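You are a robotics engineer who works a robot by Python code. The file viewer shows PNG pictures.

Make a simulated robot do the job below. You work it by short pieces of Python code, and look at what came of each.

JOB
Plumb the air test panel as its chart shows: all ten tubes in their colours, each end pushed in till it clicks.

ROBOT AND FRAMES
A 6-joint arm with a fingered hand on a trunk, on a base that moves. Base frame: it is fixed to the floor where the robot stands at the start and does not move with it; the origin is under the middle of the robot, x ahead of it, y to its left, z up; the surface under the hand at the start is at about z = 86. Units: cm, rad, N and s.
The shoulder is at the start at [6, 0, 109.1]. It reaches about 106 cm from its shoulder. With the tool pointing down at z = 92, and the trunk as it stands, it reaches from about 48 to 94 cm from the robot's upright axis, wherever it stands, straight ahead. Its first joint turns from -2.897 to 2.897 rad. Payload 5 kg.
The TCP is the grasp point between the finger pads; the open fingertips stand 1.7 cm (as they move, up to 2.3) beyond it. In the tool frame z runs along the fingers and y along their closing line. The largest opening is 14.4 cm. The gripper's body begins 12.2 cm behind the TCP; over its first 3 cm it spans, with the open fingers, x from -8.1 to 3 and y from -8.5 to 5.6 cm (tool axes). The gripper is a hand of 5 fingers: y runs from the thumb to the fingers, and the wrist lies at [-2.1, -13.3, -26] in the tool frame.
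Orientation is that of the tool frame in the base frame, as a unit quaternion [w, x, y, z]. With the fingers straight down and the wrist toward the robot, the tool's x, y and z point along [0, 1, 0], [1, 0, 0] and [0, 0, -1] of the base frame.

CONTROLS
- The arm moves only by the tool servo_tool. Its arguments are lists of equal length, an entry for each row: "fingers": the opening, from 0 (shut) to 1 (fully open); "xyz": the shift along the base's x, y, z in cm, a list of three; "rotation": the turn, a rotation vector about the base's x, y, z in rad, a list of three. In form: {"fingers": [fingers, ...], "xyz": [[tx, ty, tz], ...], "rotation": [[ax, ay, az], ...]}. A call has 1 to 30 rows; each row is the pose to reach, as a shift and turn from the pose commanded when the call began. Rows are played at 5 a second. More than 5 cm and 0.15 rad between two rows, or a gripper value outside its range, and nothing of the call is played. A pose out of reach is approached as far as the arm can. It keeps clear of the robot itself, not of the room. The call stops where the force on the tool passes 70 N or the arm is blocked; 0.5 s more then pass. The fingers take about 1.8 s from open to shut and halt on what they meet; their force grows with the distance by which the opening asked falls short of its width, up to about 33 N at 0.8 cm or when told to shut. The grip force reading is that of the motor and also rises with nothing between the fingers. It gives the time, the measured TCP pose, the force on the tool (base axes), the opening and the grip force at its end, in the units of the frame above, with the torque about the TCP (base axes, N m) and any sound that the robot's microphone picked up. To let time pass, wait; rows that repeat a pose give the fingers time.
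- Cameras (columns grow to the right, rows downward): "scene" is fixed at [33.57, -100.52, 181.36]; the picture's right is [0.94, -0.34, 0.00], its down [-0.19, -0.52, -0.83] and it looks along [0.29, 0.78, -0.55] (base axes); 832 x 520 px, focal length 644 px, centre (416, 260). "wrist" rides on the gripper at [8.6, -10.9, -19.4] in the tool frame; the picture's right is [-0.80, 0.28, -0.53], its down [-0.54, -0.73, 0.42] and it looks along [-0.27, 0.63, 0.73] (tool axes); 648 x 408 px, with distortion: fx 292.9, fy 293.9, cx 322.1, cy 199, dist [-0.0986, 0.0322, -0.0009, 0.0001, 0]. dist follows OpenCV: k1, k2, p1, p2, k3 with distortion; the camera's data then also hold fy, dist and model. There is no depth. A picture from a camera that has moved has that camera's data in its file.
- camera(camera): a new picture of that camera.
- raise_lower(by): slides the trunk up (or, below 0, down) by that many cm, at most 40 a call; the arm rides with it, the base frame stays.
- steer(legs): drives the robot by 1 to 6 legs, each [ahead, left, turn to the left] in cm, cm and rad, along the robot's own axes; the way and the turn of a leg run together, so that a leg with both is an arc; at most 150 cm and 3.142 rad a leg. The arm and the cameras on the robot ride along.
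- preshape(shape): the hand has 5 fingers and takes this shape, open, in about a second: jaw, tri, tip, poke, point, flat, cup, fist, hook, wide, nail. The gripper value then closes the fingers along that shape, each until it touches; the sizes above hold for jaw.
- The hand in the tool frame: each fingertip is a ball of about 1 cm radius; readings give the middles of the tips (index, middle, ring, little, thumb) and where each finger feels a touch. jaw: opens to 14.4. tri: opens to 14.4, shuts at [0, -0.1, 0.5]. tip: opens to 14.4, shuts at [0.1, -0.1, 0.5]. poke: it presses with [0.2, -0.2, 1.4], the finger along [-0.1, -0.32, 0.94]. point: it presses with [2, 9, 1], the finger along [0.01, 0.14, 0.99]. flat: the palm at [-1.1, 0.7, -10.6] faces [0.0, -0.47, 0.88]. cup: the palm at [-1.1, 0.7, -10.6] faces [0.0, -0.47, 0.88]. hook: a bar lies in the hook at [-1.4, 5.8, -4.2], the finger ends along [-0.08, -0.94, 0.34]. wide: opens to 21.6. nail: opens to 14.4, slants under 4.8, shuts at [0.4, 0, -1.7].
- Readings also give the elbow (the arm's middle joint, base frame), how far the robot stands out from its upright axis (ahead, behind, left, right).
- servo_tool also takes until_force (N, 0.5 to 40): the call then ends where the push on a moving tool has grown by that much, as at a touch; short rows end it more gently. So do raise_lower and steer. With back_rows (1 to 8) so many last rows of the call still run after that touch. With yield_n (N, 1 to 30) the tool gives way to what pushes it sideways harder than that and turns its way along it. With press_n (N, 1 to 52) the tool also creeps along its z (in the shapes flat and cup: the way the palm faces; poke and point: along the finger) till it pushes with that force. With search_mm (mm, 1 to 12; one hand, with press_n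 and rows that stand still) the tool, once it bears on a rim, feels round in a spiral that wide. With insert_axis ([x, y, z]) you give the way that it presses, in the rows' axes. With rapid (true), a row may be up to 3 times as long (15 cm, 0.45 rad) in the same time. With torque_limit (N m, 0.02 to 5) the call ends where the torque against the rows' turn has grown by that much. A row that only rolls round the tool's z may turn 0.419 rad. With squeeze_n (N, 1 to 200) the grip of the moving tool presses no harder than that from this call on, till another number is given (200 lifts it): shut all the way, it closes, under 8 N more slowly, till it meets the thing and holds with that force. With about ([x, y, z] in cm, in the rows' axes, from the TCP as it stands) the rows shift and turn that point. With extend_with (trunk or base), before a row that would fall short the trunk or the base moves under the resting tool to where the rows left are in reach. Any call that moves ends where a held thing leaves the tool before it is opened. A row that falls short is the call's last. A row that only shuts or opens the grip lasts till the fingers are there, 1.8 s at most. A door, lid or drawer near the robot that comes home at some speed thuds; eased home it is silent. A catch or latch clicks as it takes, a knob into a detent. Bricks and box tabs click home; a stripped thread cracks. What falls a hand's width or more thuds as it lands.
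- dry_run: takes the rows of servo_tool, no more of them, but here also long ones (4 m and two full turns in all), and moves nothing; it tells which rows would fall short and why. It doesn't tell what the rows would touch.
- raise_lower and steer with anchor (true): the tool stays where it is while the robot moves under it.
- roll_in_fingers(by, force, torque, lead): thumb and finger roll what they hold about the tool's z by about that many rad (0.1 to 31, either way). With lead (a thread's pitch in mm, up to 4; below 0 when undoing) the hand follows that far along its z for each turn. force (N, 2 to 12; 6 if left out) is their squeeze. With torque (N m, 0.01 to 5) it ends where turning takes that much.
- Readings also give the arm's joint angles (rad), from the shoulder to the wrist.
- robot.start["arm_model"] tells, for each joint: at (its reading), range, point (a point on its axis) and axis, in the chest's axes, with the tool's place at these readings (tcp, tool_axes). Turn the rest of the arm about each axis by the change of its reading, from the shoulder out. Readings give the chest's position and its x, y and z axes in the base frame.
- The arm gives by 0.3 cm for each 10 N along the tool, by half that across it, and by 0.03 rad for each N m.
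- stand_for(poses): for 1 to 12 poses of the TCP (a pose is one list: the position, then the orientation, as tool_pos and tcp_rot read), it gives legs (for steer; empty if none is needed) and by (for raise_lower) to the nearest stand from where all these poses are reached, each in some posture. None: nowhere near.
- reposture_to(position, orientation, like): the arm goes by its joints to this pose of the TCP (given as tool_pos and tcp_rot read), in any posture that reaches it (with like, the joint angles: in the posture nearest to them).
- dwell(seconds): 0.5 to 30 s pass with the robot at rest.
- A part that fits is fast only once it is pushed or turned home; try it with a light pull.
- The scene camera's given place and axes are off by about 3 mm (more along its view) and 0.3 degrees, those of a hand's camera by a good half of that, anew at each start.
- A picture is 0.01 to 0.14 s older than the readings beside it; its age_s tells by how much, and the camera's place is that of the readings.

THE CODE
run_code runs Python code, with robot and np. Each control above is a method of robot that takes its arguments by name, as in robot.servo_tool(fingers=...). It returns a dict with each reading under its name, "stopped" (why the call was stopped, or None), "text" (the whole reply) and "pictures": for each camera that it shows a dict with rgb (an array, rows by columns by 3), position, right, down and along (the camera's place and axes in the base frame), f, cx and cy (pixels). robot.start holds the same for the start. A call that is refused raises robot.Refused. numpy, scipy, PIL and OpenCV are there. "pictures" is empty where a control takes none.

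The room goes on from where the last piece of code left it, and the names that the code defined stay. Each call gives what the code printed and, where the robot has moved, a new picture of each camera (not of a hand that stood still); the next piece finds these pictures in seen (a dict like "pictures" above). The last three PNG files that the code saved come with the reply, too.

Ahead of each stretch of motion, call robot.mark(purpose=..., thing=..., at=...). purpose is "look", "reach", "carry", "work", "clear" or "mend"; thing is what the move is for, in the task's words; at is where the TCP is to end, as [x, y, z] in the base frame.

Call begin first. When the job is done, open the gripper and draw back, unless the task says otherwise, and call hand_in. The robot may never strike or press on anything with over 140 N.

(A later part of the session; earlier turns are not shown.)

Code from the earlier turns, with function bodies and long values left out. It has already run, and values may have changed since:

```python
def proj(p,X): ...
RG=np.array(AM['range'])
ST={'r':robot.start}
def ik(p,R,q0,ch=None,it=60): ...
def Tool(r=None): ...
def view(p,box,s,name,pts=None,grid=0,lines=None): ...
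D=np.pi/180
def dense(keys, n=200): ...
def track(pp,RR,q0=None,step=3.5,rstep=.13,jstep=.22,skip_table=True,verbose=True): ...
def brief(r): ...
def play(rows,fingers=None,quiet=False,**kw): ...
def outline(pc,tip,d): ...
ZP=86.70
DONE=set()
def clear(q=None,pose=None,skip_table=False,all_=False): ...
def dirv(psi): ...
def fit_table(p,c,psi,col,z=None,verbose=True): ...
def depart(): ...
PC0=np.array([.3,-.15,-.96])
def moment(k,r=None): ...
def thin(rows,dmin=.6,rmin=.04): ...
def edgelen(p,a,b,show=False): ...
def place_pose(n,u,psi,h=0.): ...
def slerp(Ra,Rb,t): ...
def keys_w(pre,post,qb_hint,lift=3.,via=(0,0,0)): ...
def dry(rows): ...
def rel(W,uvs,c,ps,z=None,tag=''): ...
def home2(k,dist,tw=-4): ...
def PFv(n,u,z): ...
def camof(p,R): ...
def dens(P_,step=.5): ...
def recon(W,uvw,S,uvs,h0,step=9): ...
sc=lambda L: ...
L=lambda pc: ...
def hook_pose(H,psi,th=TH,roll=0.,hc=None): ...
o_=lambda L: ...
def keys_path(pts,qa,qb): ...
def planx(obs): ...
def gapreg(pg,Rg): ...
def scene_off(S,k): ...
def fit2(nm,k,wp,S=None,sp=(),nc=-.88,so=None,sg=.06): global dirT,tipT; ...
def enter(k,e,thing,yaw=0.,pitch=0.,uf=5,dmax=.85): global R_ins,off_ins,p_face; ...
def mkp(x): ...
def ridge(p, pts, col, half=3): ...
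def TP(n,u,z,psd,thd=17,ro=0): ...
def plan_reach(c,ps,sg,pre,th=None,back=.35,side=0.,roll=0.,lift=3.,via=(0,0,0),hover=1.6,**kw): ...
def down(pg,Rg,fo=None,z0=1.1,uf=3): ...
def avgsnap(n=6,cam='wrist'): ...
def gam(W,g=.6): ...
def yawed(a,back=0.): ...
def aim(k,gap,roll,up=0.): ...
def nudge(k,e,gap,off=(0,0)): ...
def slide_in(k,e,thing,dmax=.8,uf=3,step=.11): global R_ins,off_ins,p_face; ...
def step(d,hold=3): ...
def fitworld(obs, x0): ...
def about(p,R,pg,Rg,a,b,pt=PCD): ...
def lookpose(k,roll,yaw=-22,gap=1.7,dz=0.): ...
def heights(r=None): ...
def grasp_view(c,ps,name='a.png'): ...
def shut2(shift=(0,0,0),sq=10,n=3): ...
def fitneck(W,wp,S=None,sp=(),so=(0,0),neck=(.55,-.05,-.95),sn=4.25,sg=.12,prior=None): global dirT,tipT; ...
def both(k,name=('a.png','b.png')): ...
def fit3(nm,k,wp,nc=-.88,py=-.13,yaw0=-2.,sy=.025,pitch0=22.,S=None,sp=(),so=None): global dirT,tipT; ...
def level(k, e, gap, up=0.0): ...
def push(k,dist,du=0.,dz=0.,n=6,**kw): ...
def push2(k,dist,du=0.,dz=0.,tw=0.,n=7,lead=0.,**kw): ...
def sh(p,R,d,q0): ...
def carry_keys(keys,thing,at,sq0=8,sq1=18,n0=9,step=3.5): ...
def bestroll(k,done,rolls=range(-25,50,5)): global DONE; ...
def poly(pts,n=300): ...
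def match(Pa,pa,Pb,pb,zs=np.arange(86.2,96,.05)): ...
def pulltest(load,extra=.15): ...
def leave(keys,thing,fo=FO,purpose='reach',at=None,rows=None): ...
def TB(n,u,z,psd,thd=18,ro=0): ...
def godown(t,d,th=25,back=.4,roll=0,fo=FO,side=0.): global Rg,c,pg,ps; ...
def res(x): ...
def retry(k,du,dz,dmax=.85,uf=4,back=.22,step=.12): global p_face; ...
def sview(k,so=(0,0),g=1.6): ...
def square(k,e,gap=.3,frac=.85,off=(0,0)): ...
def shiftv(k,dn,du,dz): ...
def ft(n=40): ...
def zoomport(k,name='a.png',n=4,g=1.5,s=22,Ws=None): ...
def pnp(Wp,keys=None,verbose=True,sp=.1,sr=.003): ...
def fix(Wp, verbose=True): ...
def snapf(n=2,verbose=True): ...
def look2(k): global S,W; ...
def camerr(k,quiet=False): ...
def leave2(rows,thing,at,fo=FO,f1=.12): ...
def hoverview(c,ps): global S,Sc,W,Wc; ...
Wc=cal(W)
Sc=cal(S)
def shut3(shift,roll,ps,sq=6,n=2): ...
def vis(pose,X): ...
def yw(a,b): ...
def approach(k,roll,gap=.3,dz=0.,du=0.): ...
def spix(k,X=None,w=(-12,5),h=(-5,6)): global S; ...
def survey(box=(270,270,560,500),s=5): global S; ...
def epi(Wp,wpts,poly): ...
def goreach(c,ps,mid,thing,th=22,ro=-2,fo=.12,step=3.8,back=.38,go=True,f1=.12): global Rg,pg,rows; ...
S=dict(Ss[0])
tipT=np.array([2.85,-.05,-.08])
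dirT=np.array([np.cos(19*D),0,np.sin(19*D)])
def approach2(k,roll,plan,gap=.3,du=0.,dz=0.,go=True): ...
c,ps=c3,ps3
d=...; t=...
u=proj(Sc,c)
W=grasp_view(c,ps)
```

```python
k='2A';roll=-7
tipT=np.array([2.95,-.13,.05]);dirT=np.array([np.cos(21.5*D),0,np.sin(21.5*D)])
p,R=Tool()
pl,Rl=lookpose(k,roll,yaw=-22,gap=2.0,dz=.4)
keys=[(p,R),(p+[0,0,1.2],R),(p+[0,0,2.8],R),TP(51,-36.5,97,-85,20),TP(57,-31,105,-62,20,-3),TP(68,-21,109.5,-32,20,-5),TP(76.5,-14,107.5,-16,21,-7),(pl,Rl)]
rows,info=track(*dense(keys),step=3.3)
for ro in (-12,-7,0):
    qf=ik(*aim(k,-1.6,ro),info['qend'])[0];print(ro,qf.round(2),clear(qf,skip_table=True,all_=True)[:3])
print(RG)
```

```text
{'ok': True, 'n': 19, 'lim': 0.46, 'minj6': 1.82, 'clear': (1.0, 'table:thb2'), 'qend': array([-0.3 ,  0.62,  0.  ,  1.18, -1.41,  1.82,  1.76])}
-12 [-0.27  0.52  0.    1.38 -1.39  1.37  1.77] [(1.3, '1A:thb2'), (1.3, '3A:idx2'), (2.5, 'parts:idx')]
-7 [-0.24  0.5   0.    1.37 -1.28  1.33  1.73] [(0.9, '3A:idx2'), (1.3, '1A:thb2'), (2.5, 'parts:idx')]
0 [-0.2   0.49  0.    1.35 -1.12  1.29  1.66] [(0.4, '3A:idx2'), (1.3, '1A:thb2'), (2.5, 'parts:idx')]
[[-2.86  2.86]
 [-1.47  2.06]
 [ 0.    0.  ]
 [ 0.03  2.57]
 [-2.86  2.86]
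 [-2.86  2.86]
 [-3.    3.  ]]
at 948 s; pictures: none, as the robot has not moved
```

```python
roll=-9
pl,Rl=lookpose(k,roll,yaw=-22,gap=2.0,dz=.3);keys[-1]=(pl,Rl)
rows,info=track(*dense(keys),step=3.3)
robot.mark(purpose='carry',thing='blue tube end to valve 2 A',at=pl.tolist())
r=play([(p+[0,0,.5],R)]+rows+[rows[-1]],0.0,squeeze_n=18)
look2(k);spix(k)
```

```text
{'ok': True, 'n': 19, 'lim': 0.46, 'minj6': 1.85, 'clear': (1.0, 'table:thb2'), 'qend': array([-0.31,  0.64,  0.  ,  1.17, -1.45,  1.85,  1.75])}
t=952.3 pos=[81.26, 0.92, 103.03] F=[-0.6, 0.5, -0.2] T=[0.02, -0.01, 0.0] w=0.32 g=8.1 q=[-0.314, 0.635, 0.0, 1.176, -1.452, 1.847, 1.756] stop=None | touch: [[0.31, 0.39, -1.17], -, -, -, [0.3, -0.56, -1.1]] | joints allow a turn about the tool's z of: [0.698, -1.745]
pose-cmd: cam [-0.03  0.18 -0.13] reading [ 0.08  0.15 -0.22] fixed [ 0.05  0.15 -0.15]
[[0.49, 1.07, -1.61], [-1.15, -0.32, -8.41], [-3.6, -0.56, -9.32], [-5.27, -0.72, -10.14], [0.42, -1.45, -1.76]] so [ 0.27 -0.44]
model tip [476.46 272.82] front [470.42 273.3 ]
    [464 465 466 467 468 469 470 471 472 473 474 475 476 477 478 479 480]
268 [ 68  72  71  72  93 111 108 105 105 104 105 146 145 133 128 129 127]
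269 [ 73  67  63  60  86 112 108 103 104 105 103 143 146 134 130 129 128]
270 [ 58  55  52  51  87 108 107 105 106 105 104 140 145 135 136 134 133]
271 [ 51  51  50  52  91  79  70 103 101 100 100 111 124 142 140 137 136]
272 [ 49  49  46  41  48  90  59  84 120 124 133 179 145 132 132  82 129]
273 [ 43  40  43  43  60 113  82 132 241 241 181 130 114 126 128  65  98]
274 [ 51  61  85 104 135 143  67  72 111 112 100 122 119 121 118  98  73]
275 [118 124 129 132 145 149  68  63 102 100 101 142 114 112 119  89  77]
276 [127 126 127 129 141  94  97  95 109 103 118 138 131 114 109 105 120]
277 [120 123 126 132 143  61 101 117 109 111 114 117  96  80  68  63 100]
278 [122 126 132 135 103  47  96 114 111 143  91  77  76  76  71  55  78]
at 952 s; pictures: scene, wrist, a.png, b.png, c.png
```

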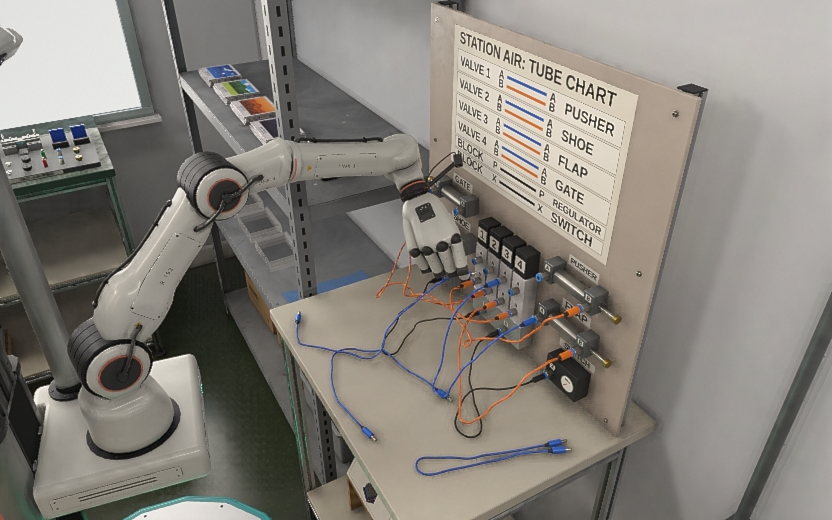

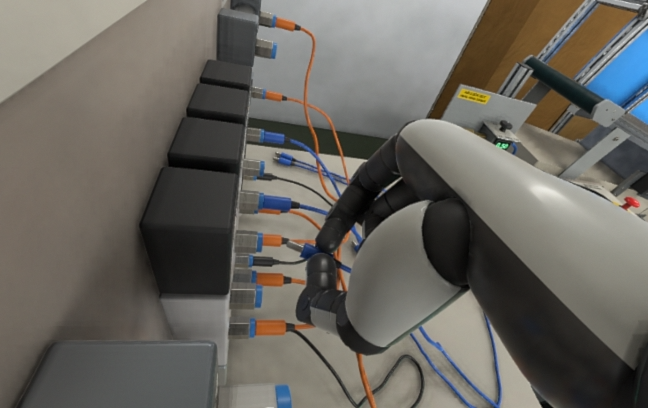

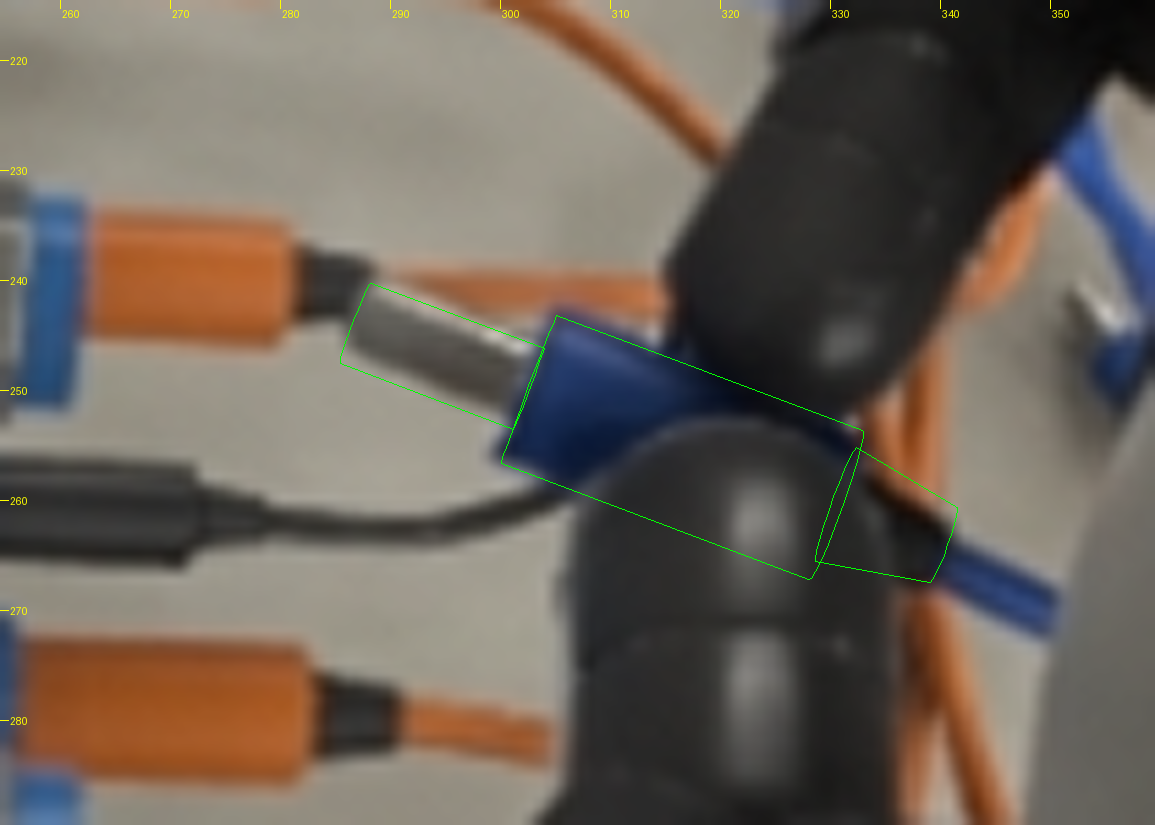

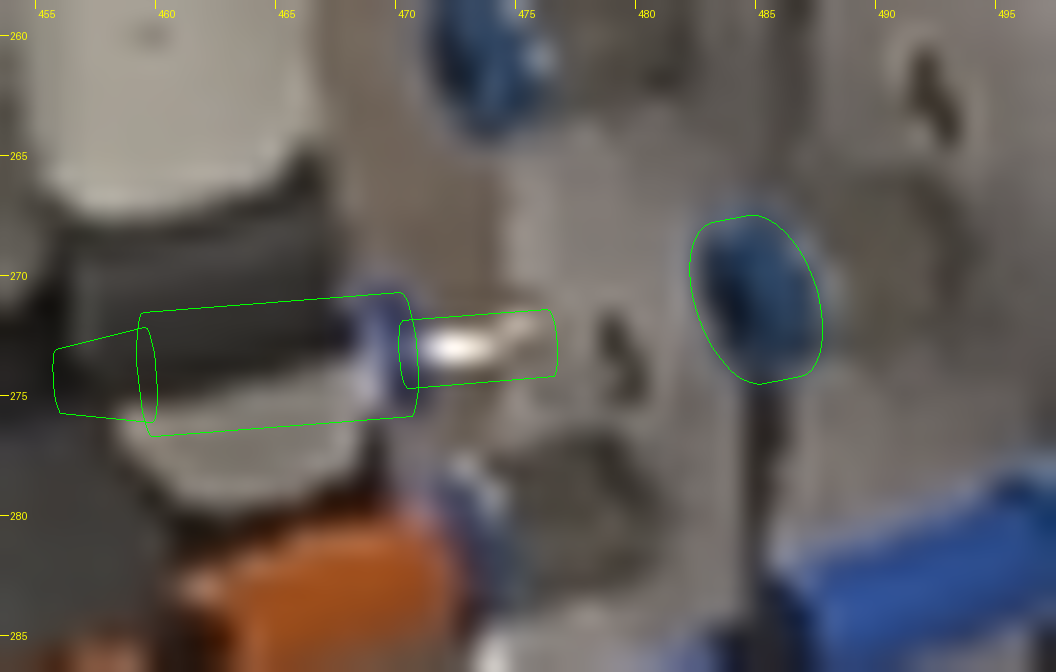

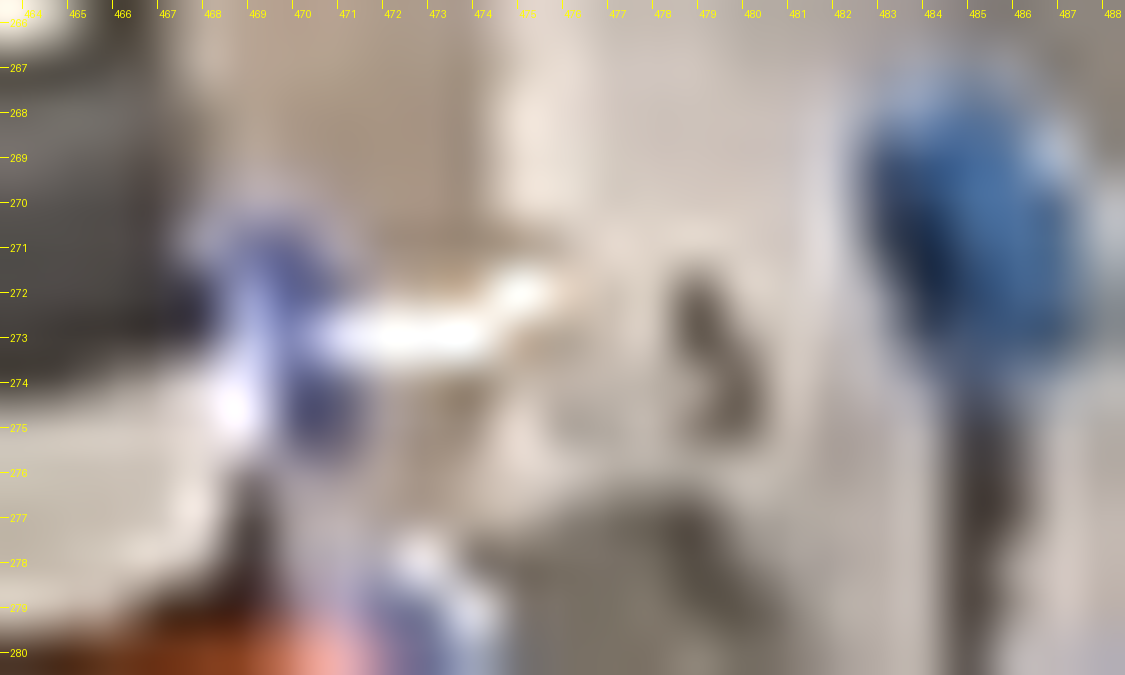

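```python
fit3('a',k,[(0,(286.9,243.6)),(1.3,(302.0,249.3)),(4.4,(339.7,264.3))],sy=.08,S=S,sp=[(0,(476.3,272.5)),(1.3,(470.4,273.1))],py=-.13,nc=-.85,pitch0=21,yaw0=0,so=[.15,-.35])
print(PC0)
survey()
```

```text
tip [ 2.97 -0.11  0.05] pitch,yaw [19.82  0.03] pinch [ 0.27 -0.11 -0.93] res [-0.3 -0.2  1.1  1.1 -0.   0.1  1.4 -0.1  0.9 -0.   0.3  0.5 -0.8 -0.1  0. ]
model px tip [286.8  243.52] front [302.44 249.73] end [339.69 264.35]
tip rel port (n,u,z) [-1.94  0.12  0.17] dir yaw,pitch [-21.88   1.77]
[ 0.3  -0.15 -0.96]
at 952 s; pictures: a.png, b.png, c.png
```

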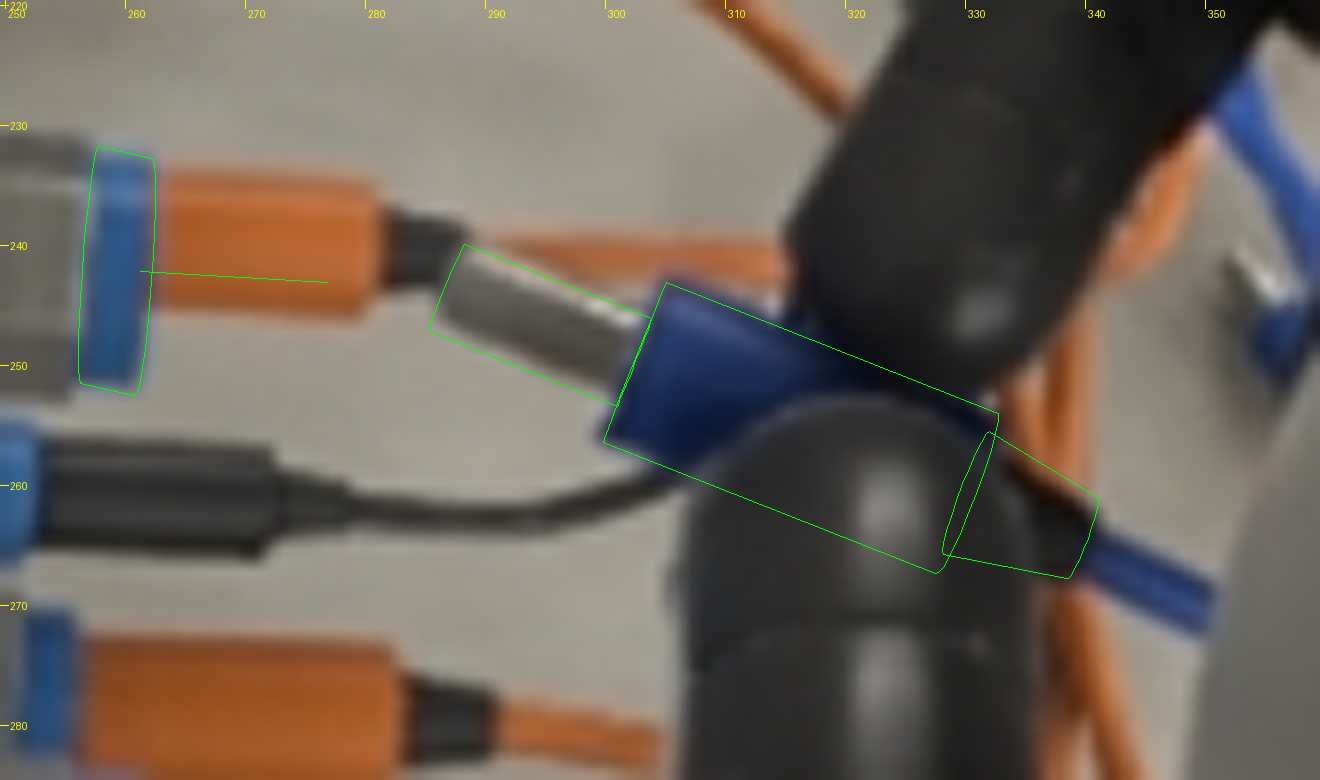

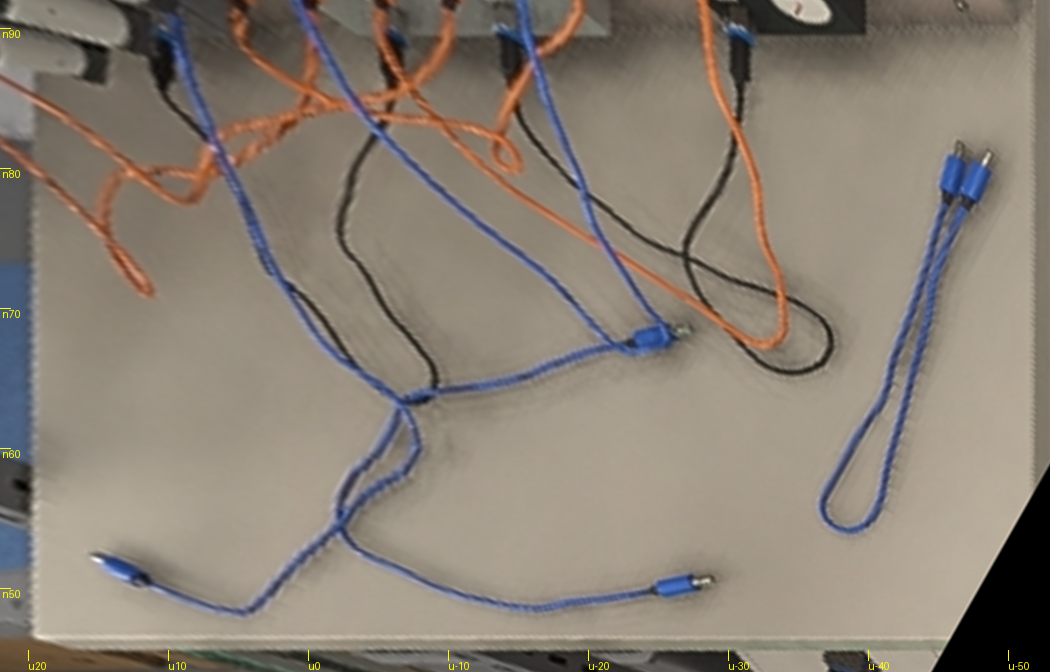

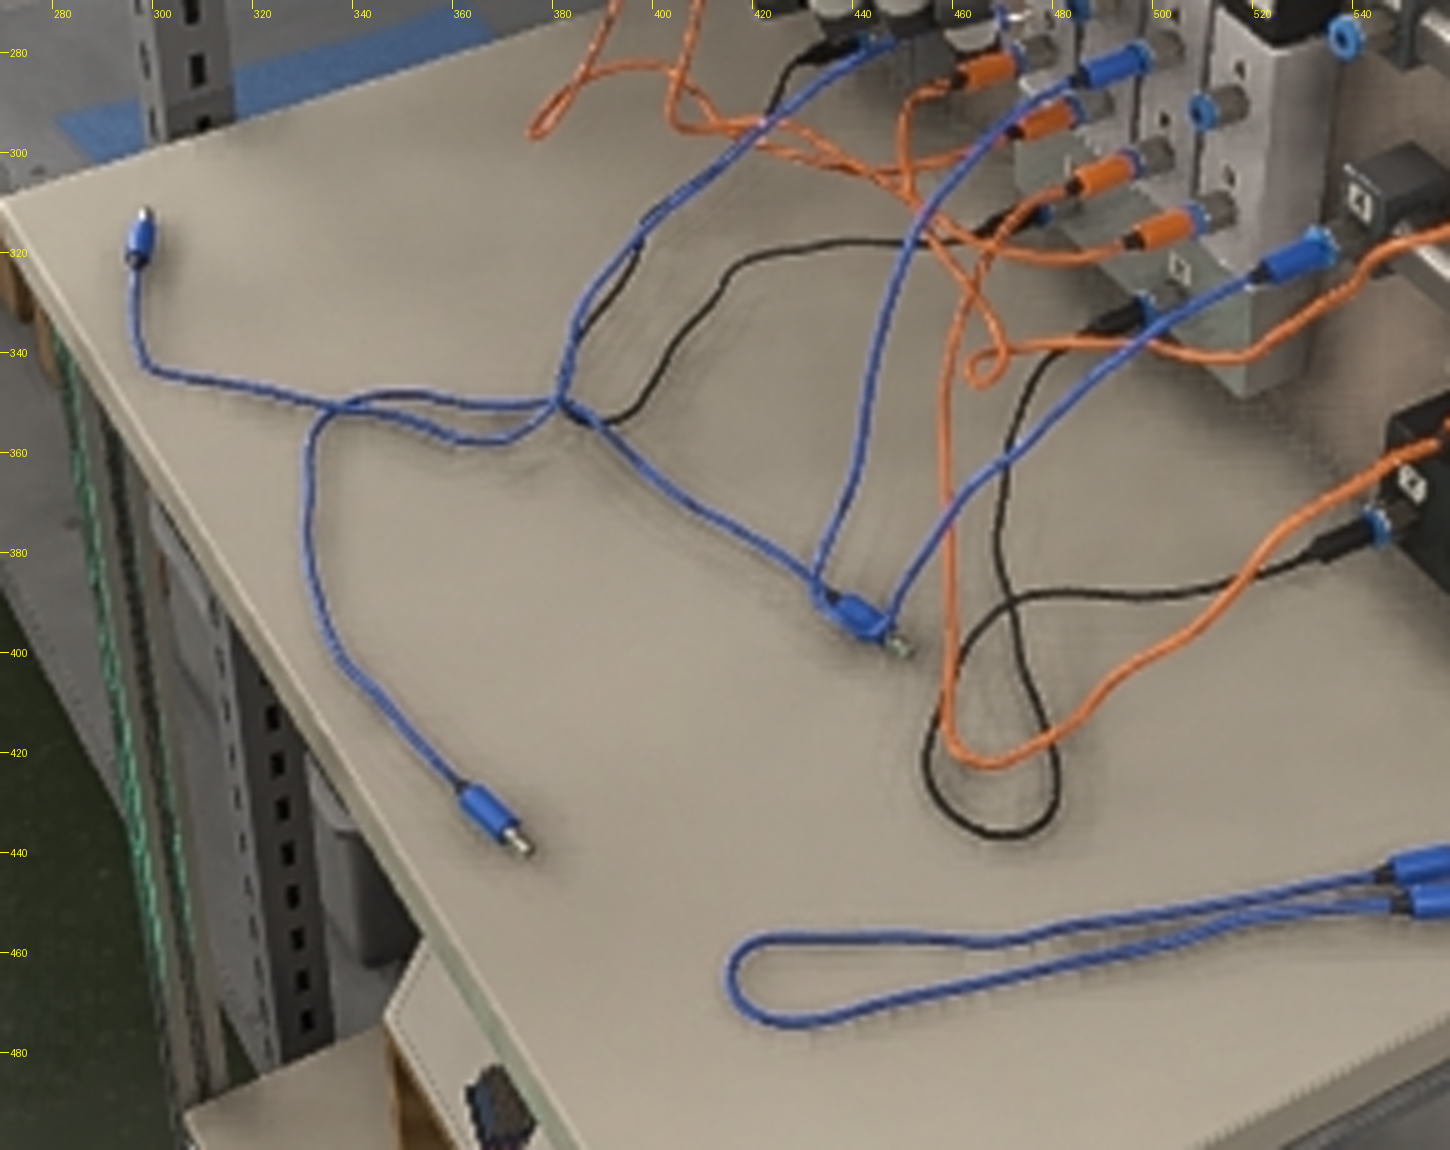

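```python
robot.mark(purpose='carry',thing='blue tube end to valve 2 A',at=aim(k,.3,roll)[0].tolist())
e,W=approach(k,roll,dz=-.02);zoomport(k,'c.png',n=2)
```

```text
at full depth [-0.25  0.52  0.    1.34 -1.31  1.38  1.69] [(1.1, '1A:thb2'), (1.2, '3A:idx2'), (2.4, 'parts:idx'), (3.2, '2A:idx2')]
{'ok': True, 'n': 6, 'lim': 1.02, 'minj6': 1.36, 'clear': (1.3, '3A:idx2'), 'qend': array([-0.25,  0.47,  0.  ,  1.43, -1.32,  1.36,  1.72])}
t=954.0 pos=[82.84, 0.05, 102.93] F=[-1.2, 0.6, -0.4] T=[0.01, 0.0, 0.02] w=0.32 g=7.8 q=[-0.258, 0.469, 0.0, 1.426, -1.316, 1.372, 1.728] stop=None | touch: [[0.36, 0.41, -1.11], -, -, -, [0.31, -0.54, -1.06]] | joints allow a turn about the tool's z of: [1.047, -1.222]
[[0.49, 1.07, -1.61], [-1.15, -0.32, -8.41], [-3.6, -0.56, -9.32], [-5.32, -0.84, -9.99], [0.42, -1.45, -1.76]]
pose-cmd: cam [-0.06  0.02 -0.06] reading [-0.07  0.06 -0.07] fixed [-0.01  0.04 -0.09]
tip rel port [-0.31  0.02 -0.11] yaw,pitch [-0.3  0. ]
px/cm 13.0 image-down per cm u,z [10.8, -8.2]
at 954 s; pictures: scene, wrist, a.png, c.png
```

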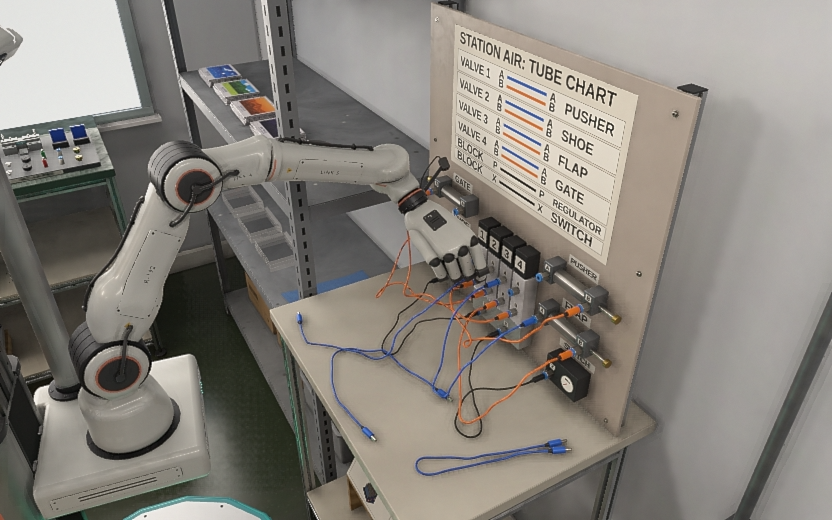

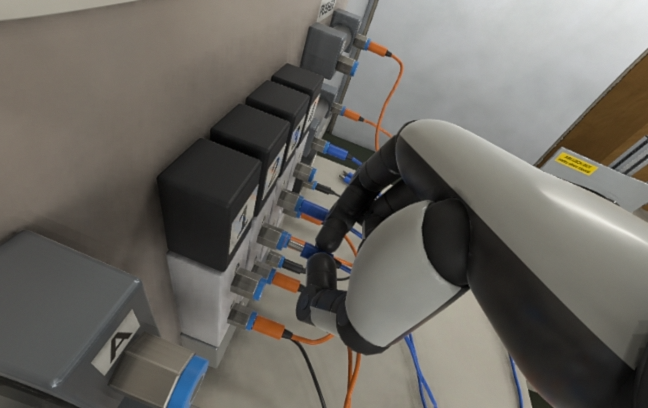

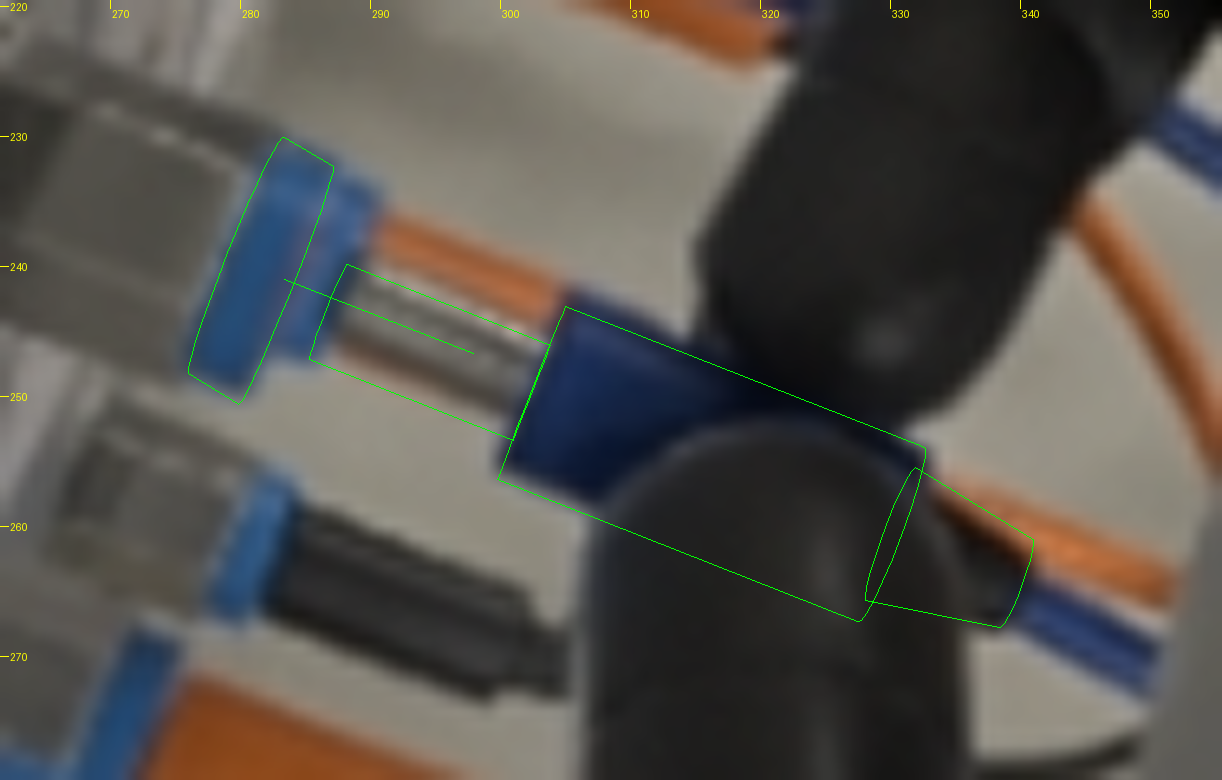

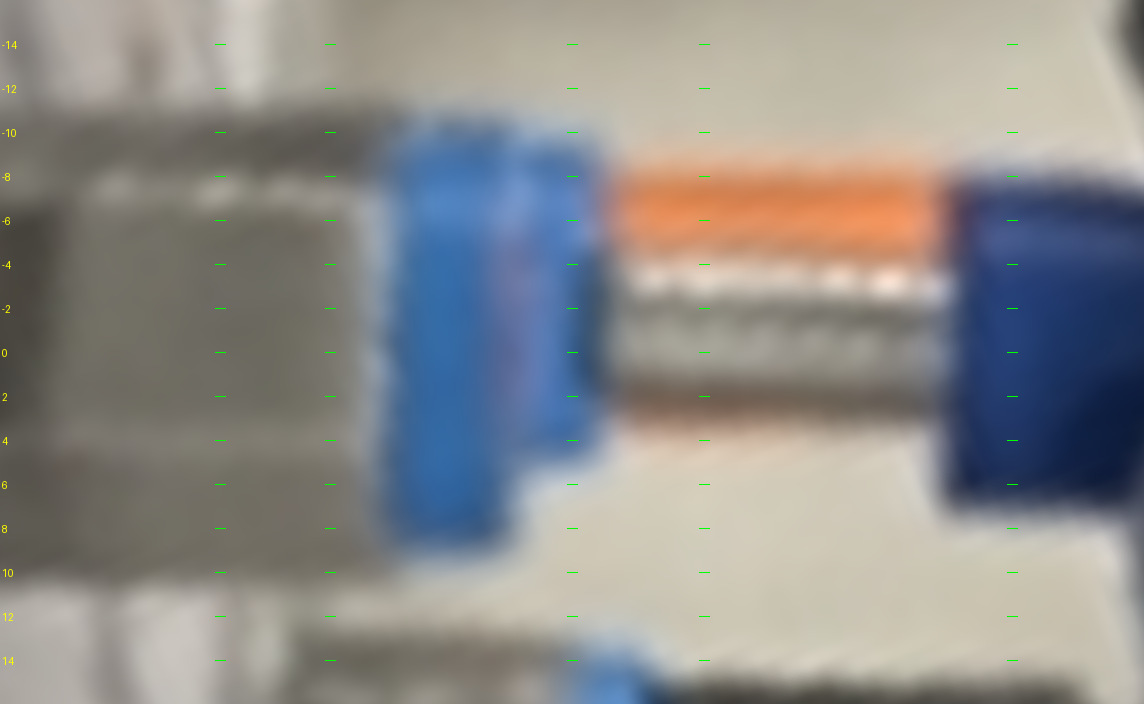

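```python
e=np.array([-.31,0.01,-0.0])
r,dep=slide_in(k,e,'push blue tube end into valve 2 A',dmax=.55,uf=3,step=.12)
camerr(k);zoomport(k,'c.png',n=2)
```

```text
depth [0.29 0.12 0.07] F [ 0.2 -0.1 -0.2] w 0.26 g 14.6 stop stopped in row 7:  of 7 heard None [[0.43, 0.47, -1.02], None, None, None, [0.31, -0.59, -0.96]]
pose-cmd: cam [-0.02  0.   -0.02] reading [0. 0. 0.] fixed [ 0.07 -0.07 -0.07]
tip rel port [ 0.3   0.09 -0.08] yaw,pitch [-0.4  0.1]
px/cm 12.9 image-down per cm u,z [10.7, -8.2]
at 956 s; pictures: scene, wrist, a.png, c.png
```

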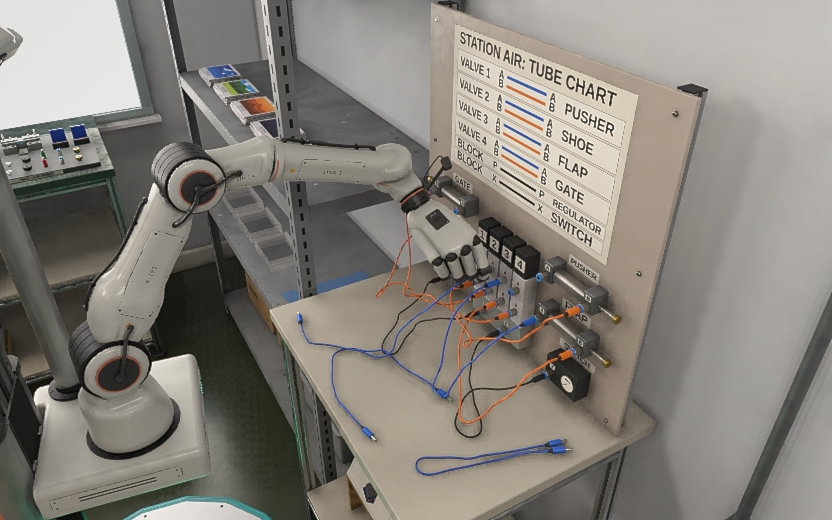

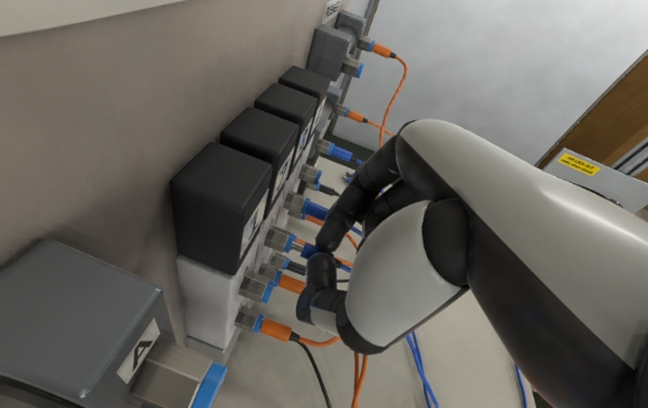

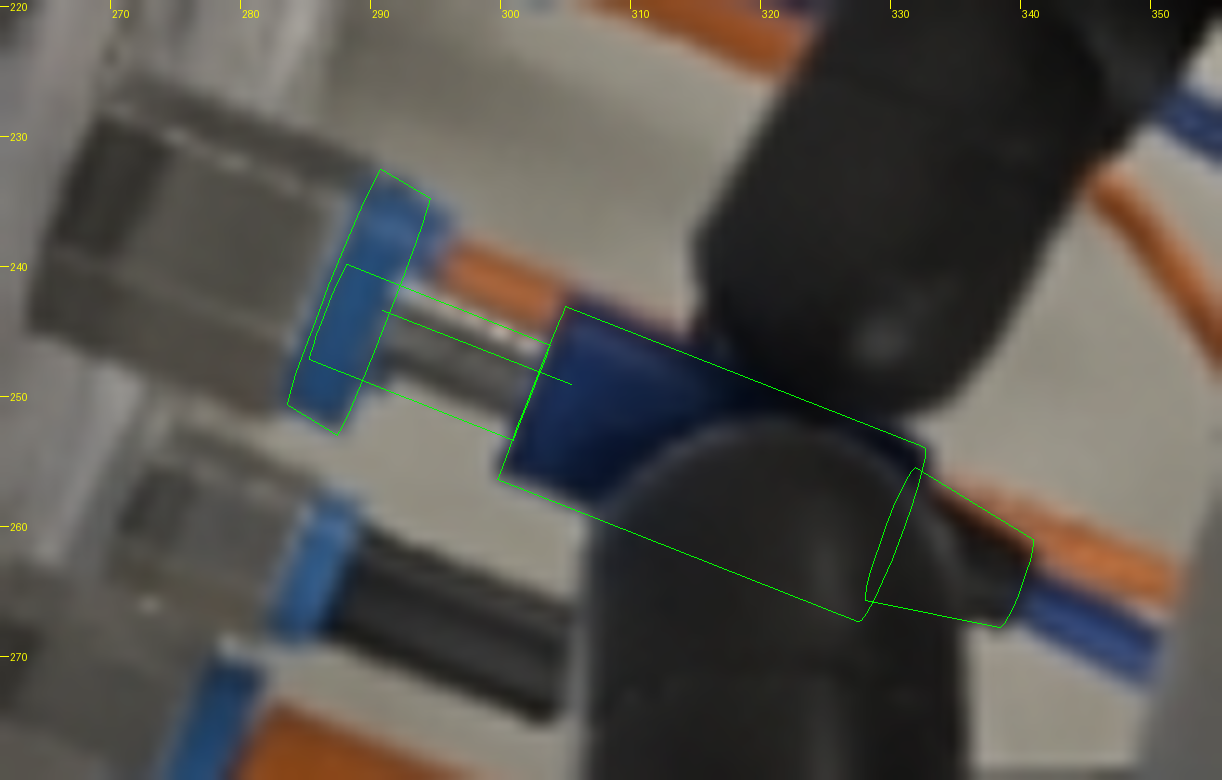

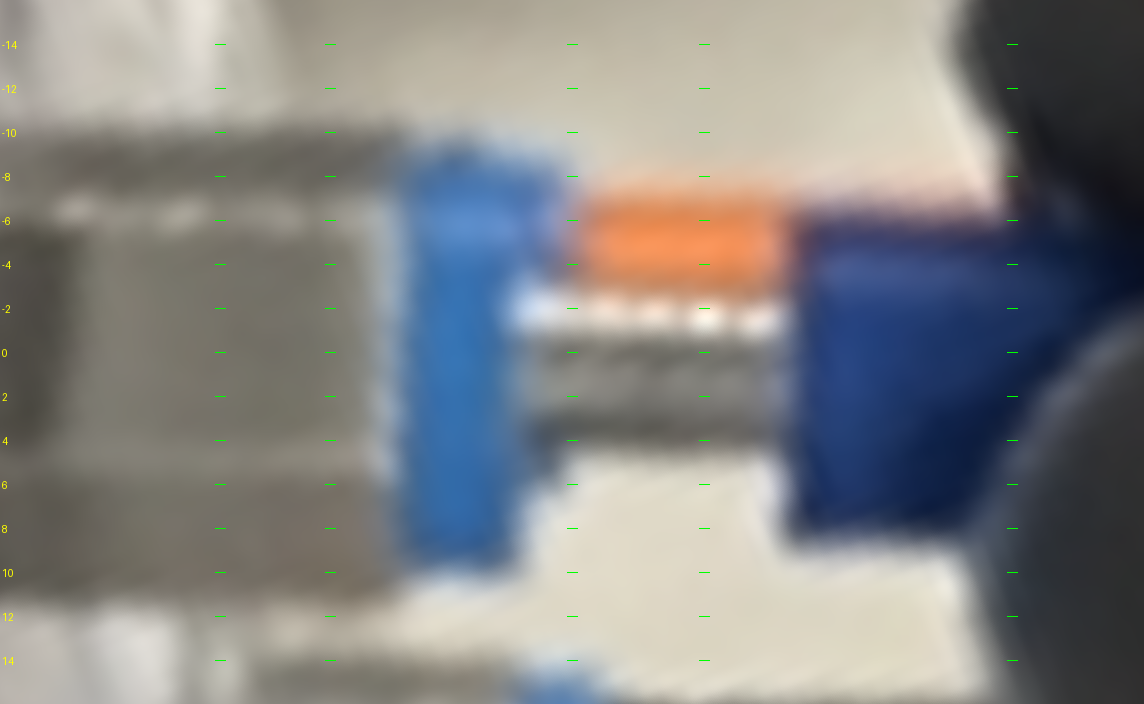

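```python
r,F=push2(k,1.55,du=-.03,dz=.18,tw=-2,n=7,squeeze_n=200)
print(brief(r));moment(k);e,W=camerr(k)
```

```text
t=957.5 pos=[84.75, 0.52, 103.09] F=[-13.6, -0.1, -1.0] T=[0.02, -0.1, 0.06] w=0.09 g=33.2 q=[-0.26, 0.539, 0.0, 1.318, -1.321, 1.433, 1.702] stop=None | touch: [[0.15, 0.43, -0.74], -, -, -, [0.21, -0.52, -0.89]] | joints allow a turn about the tool's z of: [0.873, -1.222] | heard: snap
hand depth [1.65 0.16 0.16] F [-13.4   2.1  -1. ] HEARD snap
t=957.5 pos=[84.75, 0.52, 103.09] F=[-13.6, -0.1, -1.0] T=[0.02, -0.1, 0.06] w=0.09 g=33.2 q=[-0.26, 0.539, 0.0, 1.318, -1.321, 1.433, 1.702] stop=None | touch: [[0.15, 0.43, -0.74], -, -, -, [0.21, -0.52, -0.89]] | joints allow a turn about the tool's z of: [0.873, -1.222] | heard: snap
F [-13.43   2.14  -1.  ] M at hole (n,u,z) [ 0.02 -0.    0.02]
pose-cmd: cam [-0.12 -0.02  0.17] reading [0. 0. 0.] fixed [-0.12 -0.07  0.02]
tip rel port [1.47 0.01 0.11] yaw,pitch [-2.5  0.4]
at 958 s; pictures: scene, wrist, a.png
```

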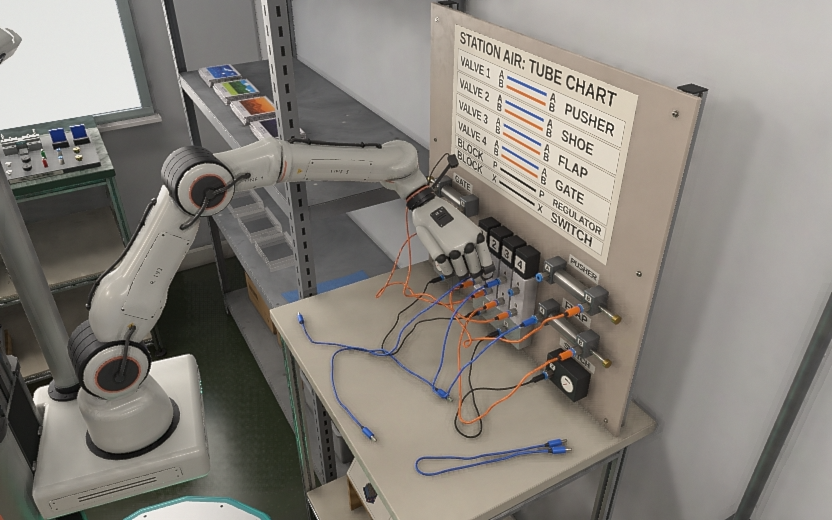

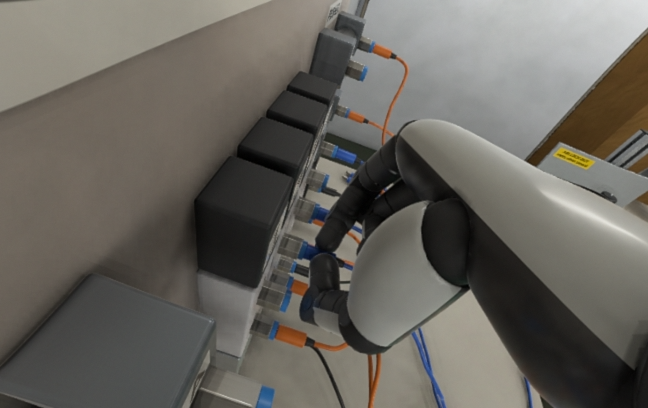

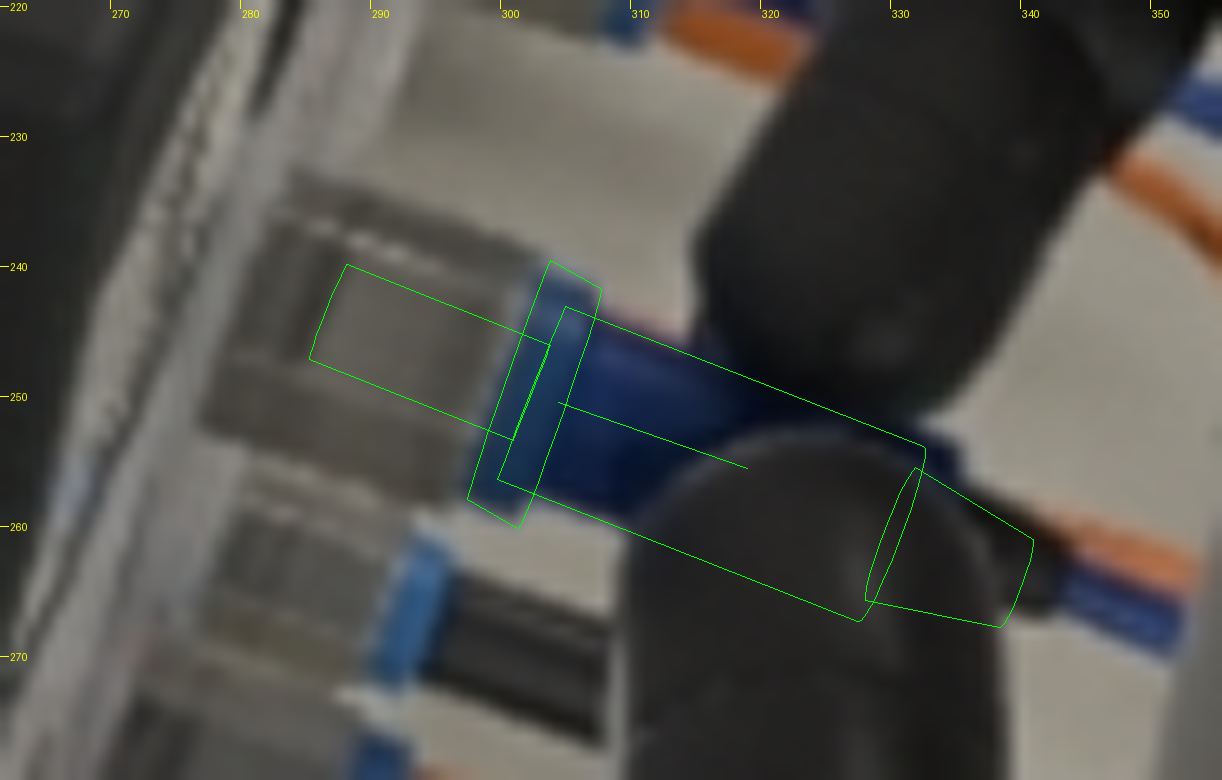

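```python
DONE.add(k);F=pulltest(13.4,extra=.25);print(brief(ST['r']))
survey()
c4,ps4=fit_table(S,PFv(51.3,13.0,ZP),70*D,'blue')
```

```text
t=958.5 pos=[84.46, 0.38, 103.08] F=[5.5, 3.3, -1.3] T=[-0.04, 0.04, -0.01] w=0.02 g=33.0 q=[-0.26, 0.522, 0.0, 1.344, -1.323, 1.421, 1.71] stop=None | touch: [[0.27, 0.43, -0.78], -, -, -, [0.41, -0.61, -0.74]] | joints allow a turn about the tool's z of: [0.873, -1.222]
pull F [ 6.   2.3 -1.3] None
t=958.5 pos=[84.46, 0.38, 103.08] F=[5.5, 3.3, -1.3] T=[-0.04, 0.04, -0.01] w=0.02 g=33.0 q=[-0.26, 0.522, 0.0, 1.344, -1.323, 1.421, 1.71] stop=None | touch: [[0.27, 0.43, -0.78], -, -, -, [0.41, -0.61, -0.74]] | joints allow a turn about the tool's z of: [0.873, -1.222]
plug [48.83 20.8  86.7 ] nuz [51.59 12.48 86.7 ] psi 89.7 corr 0.900
at 959 s; pictures: scene, wrist, b.png, c.png
```

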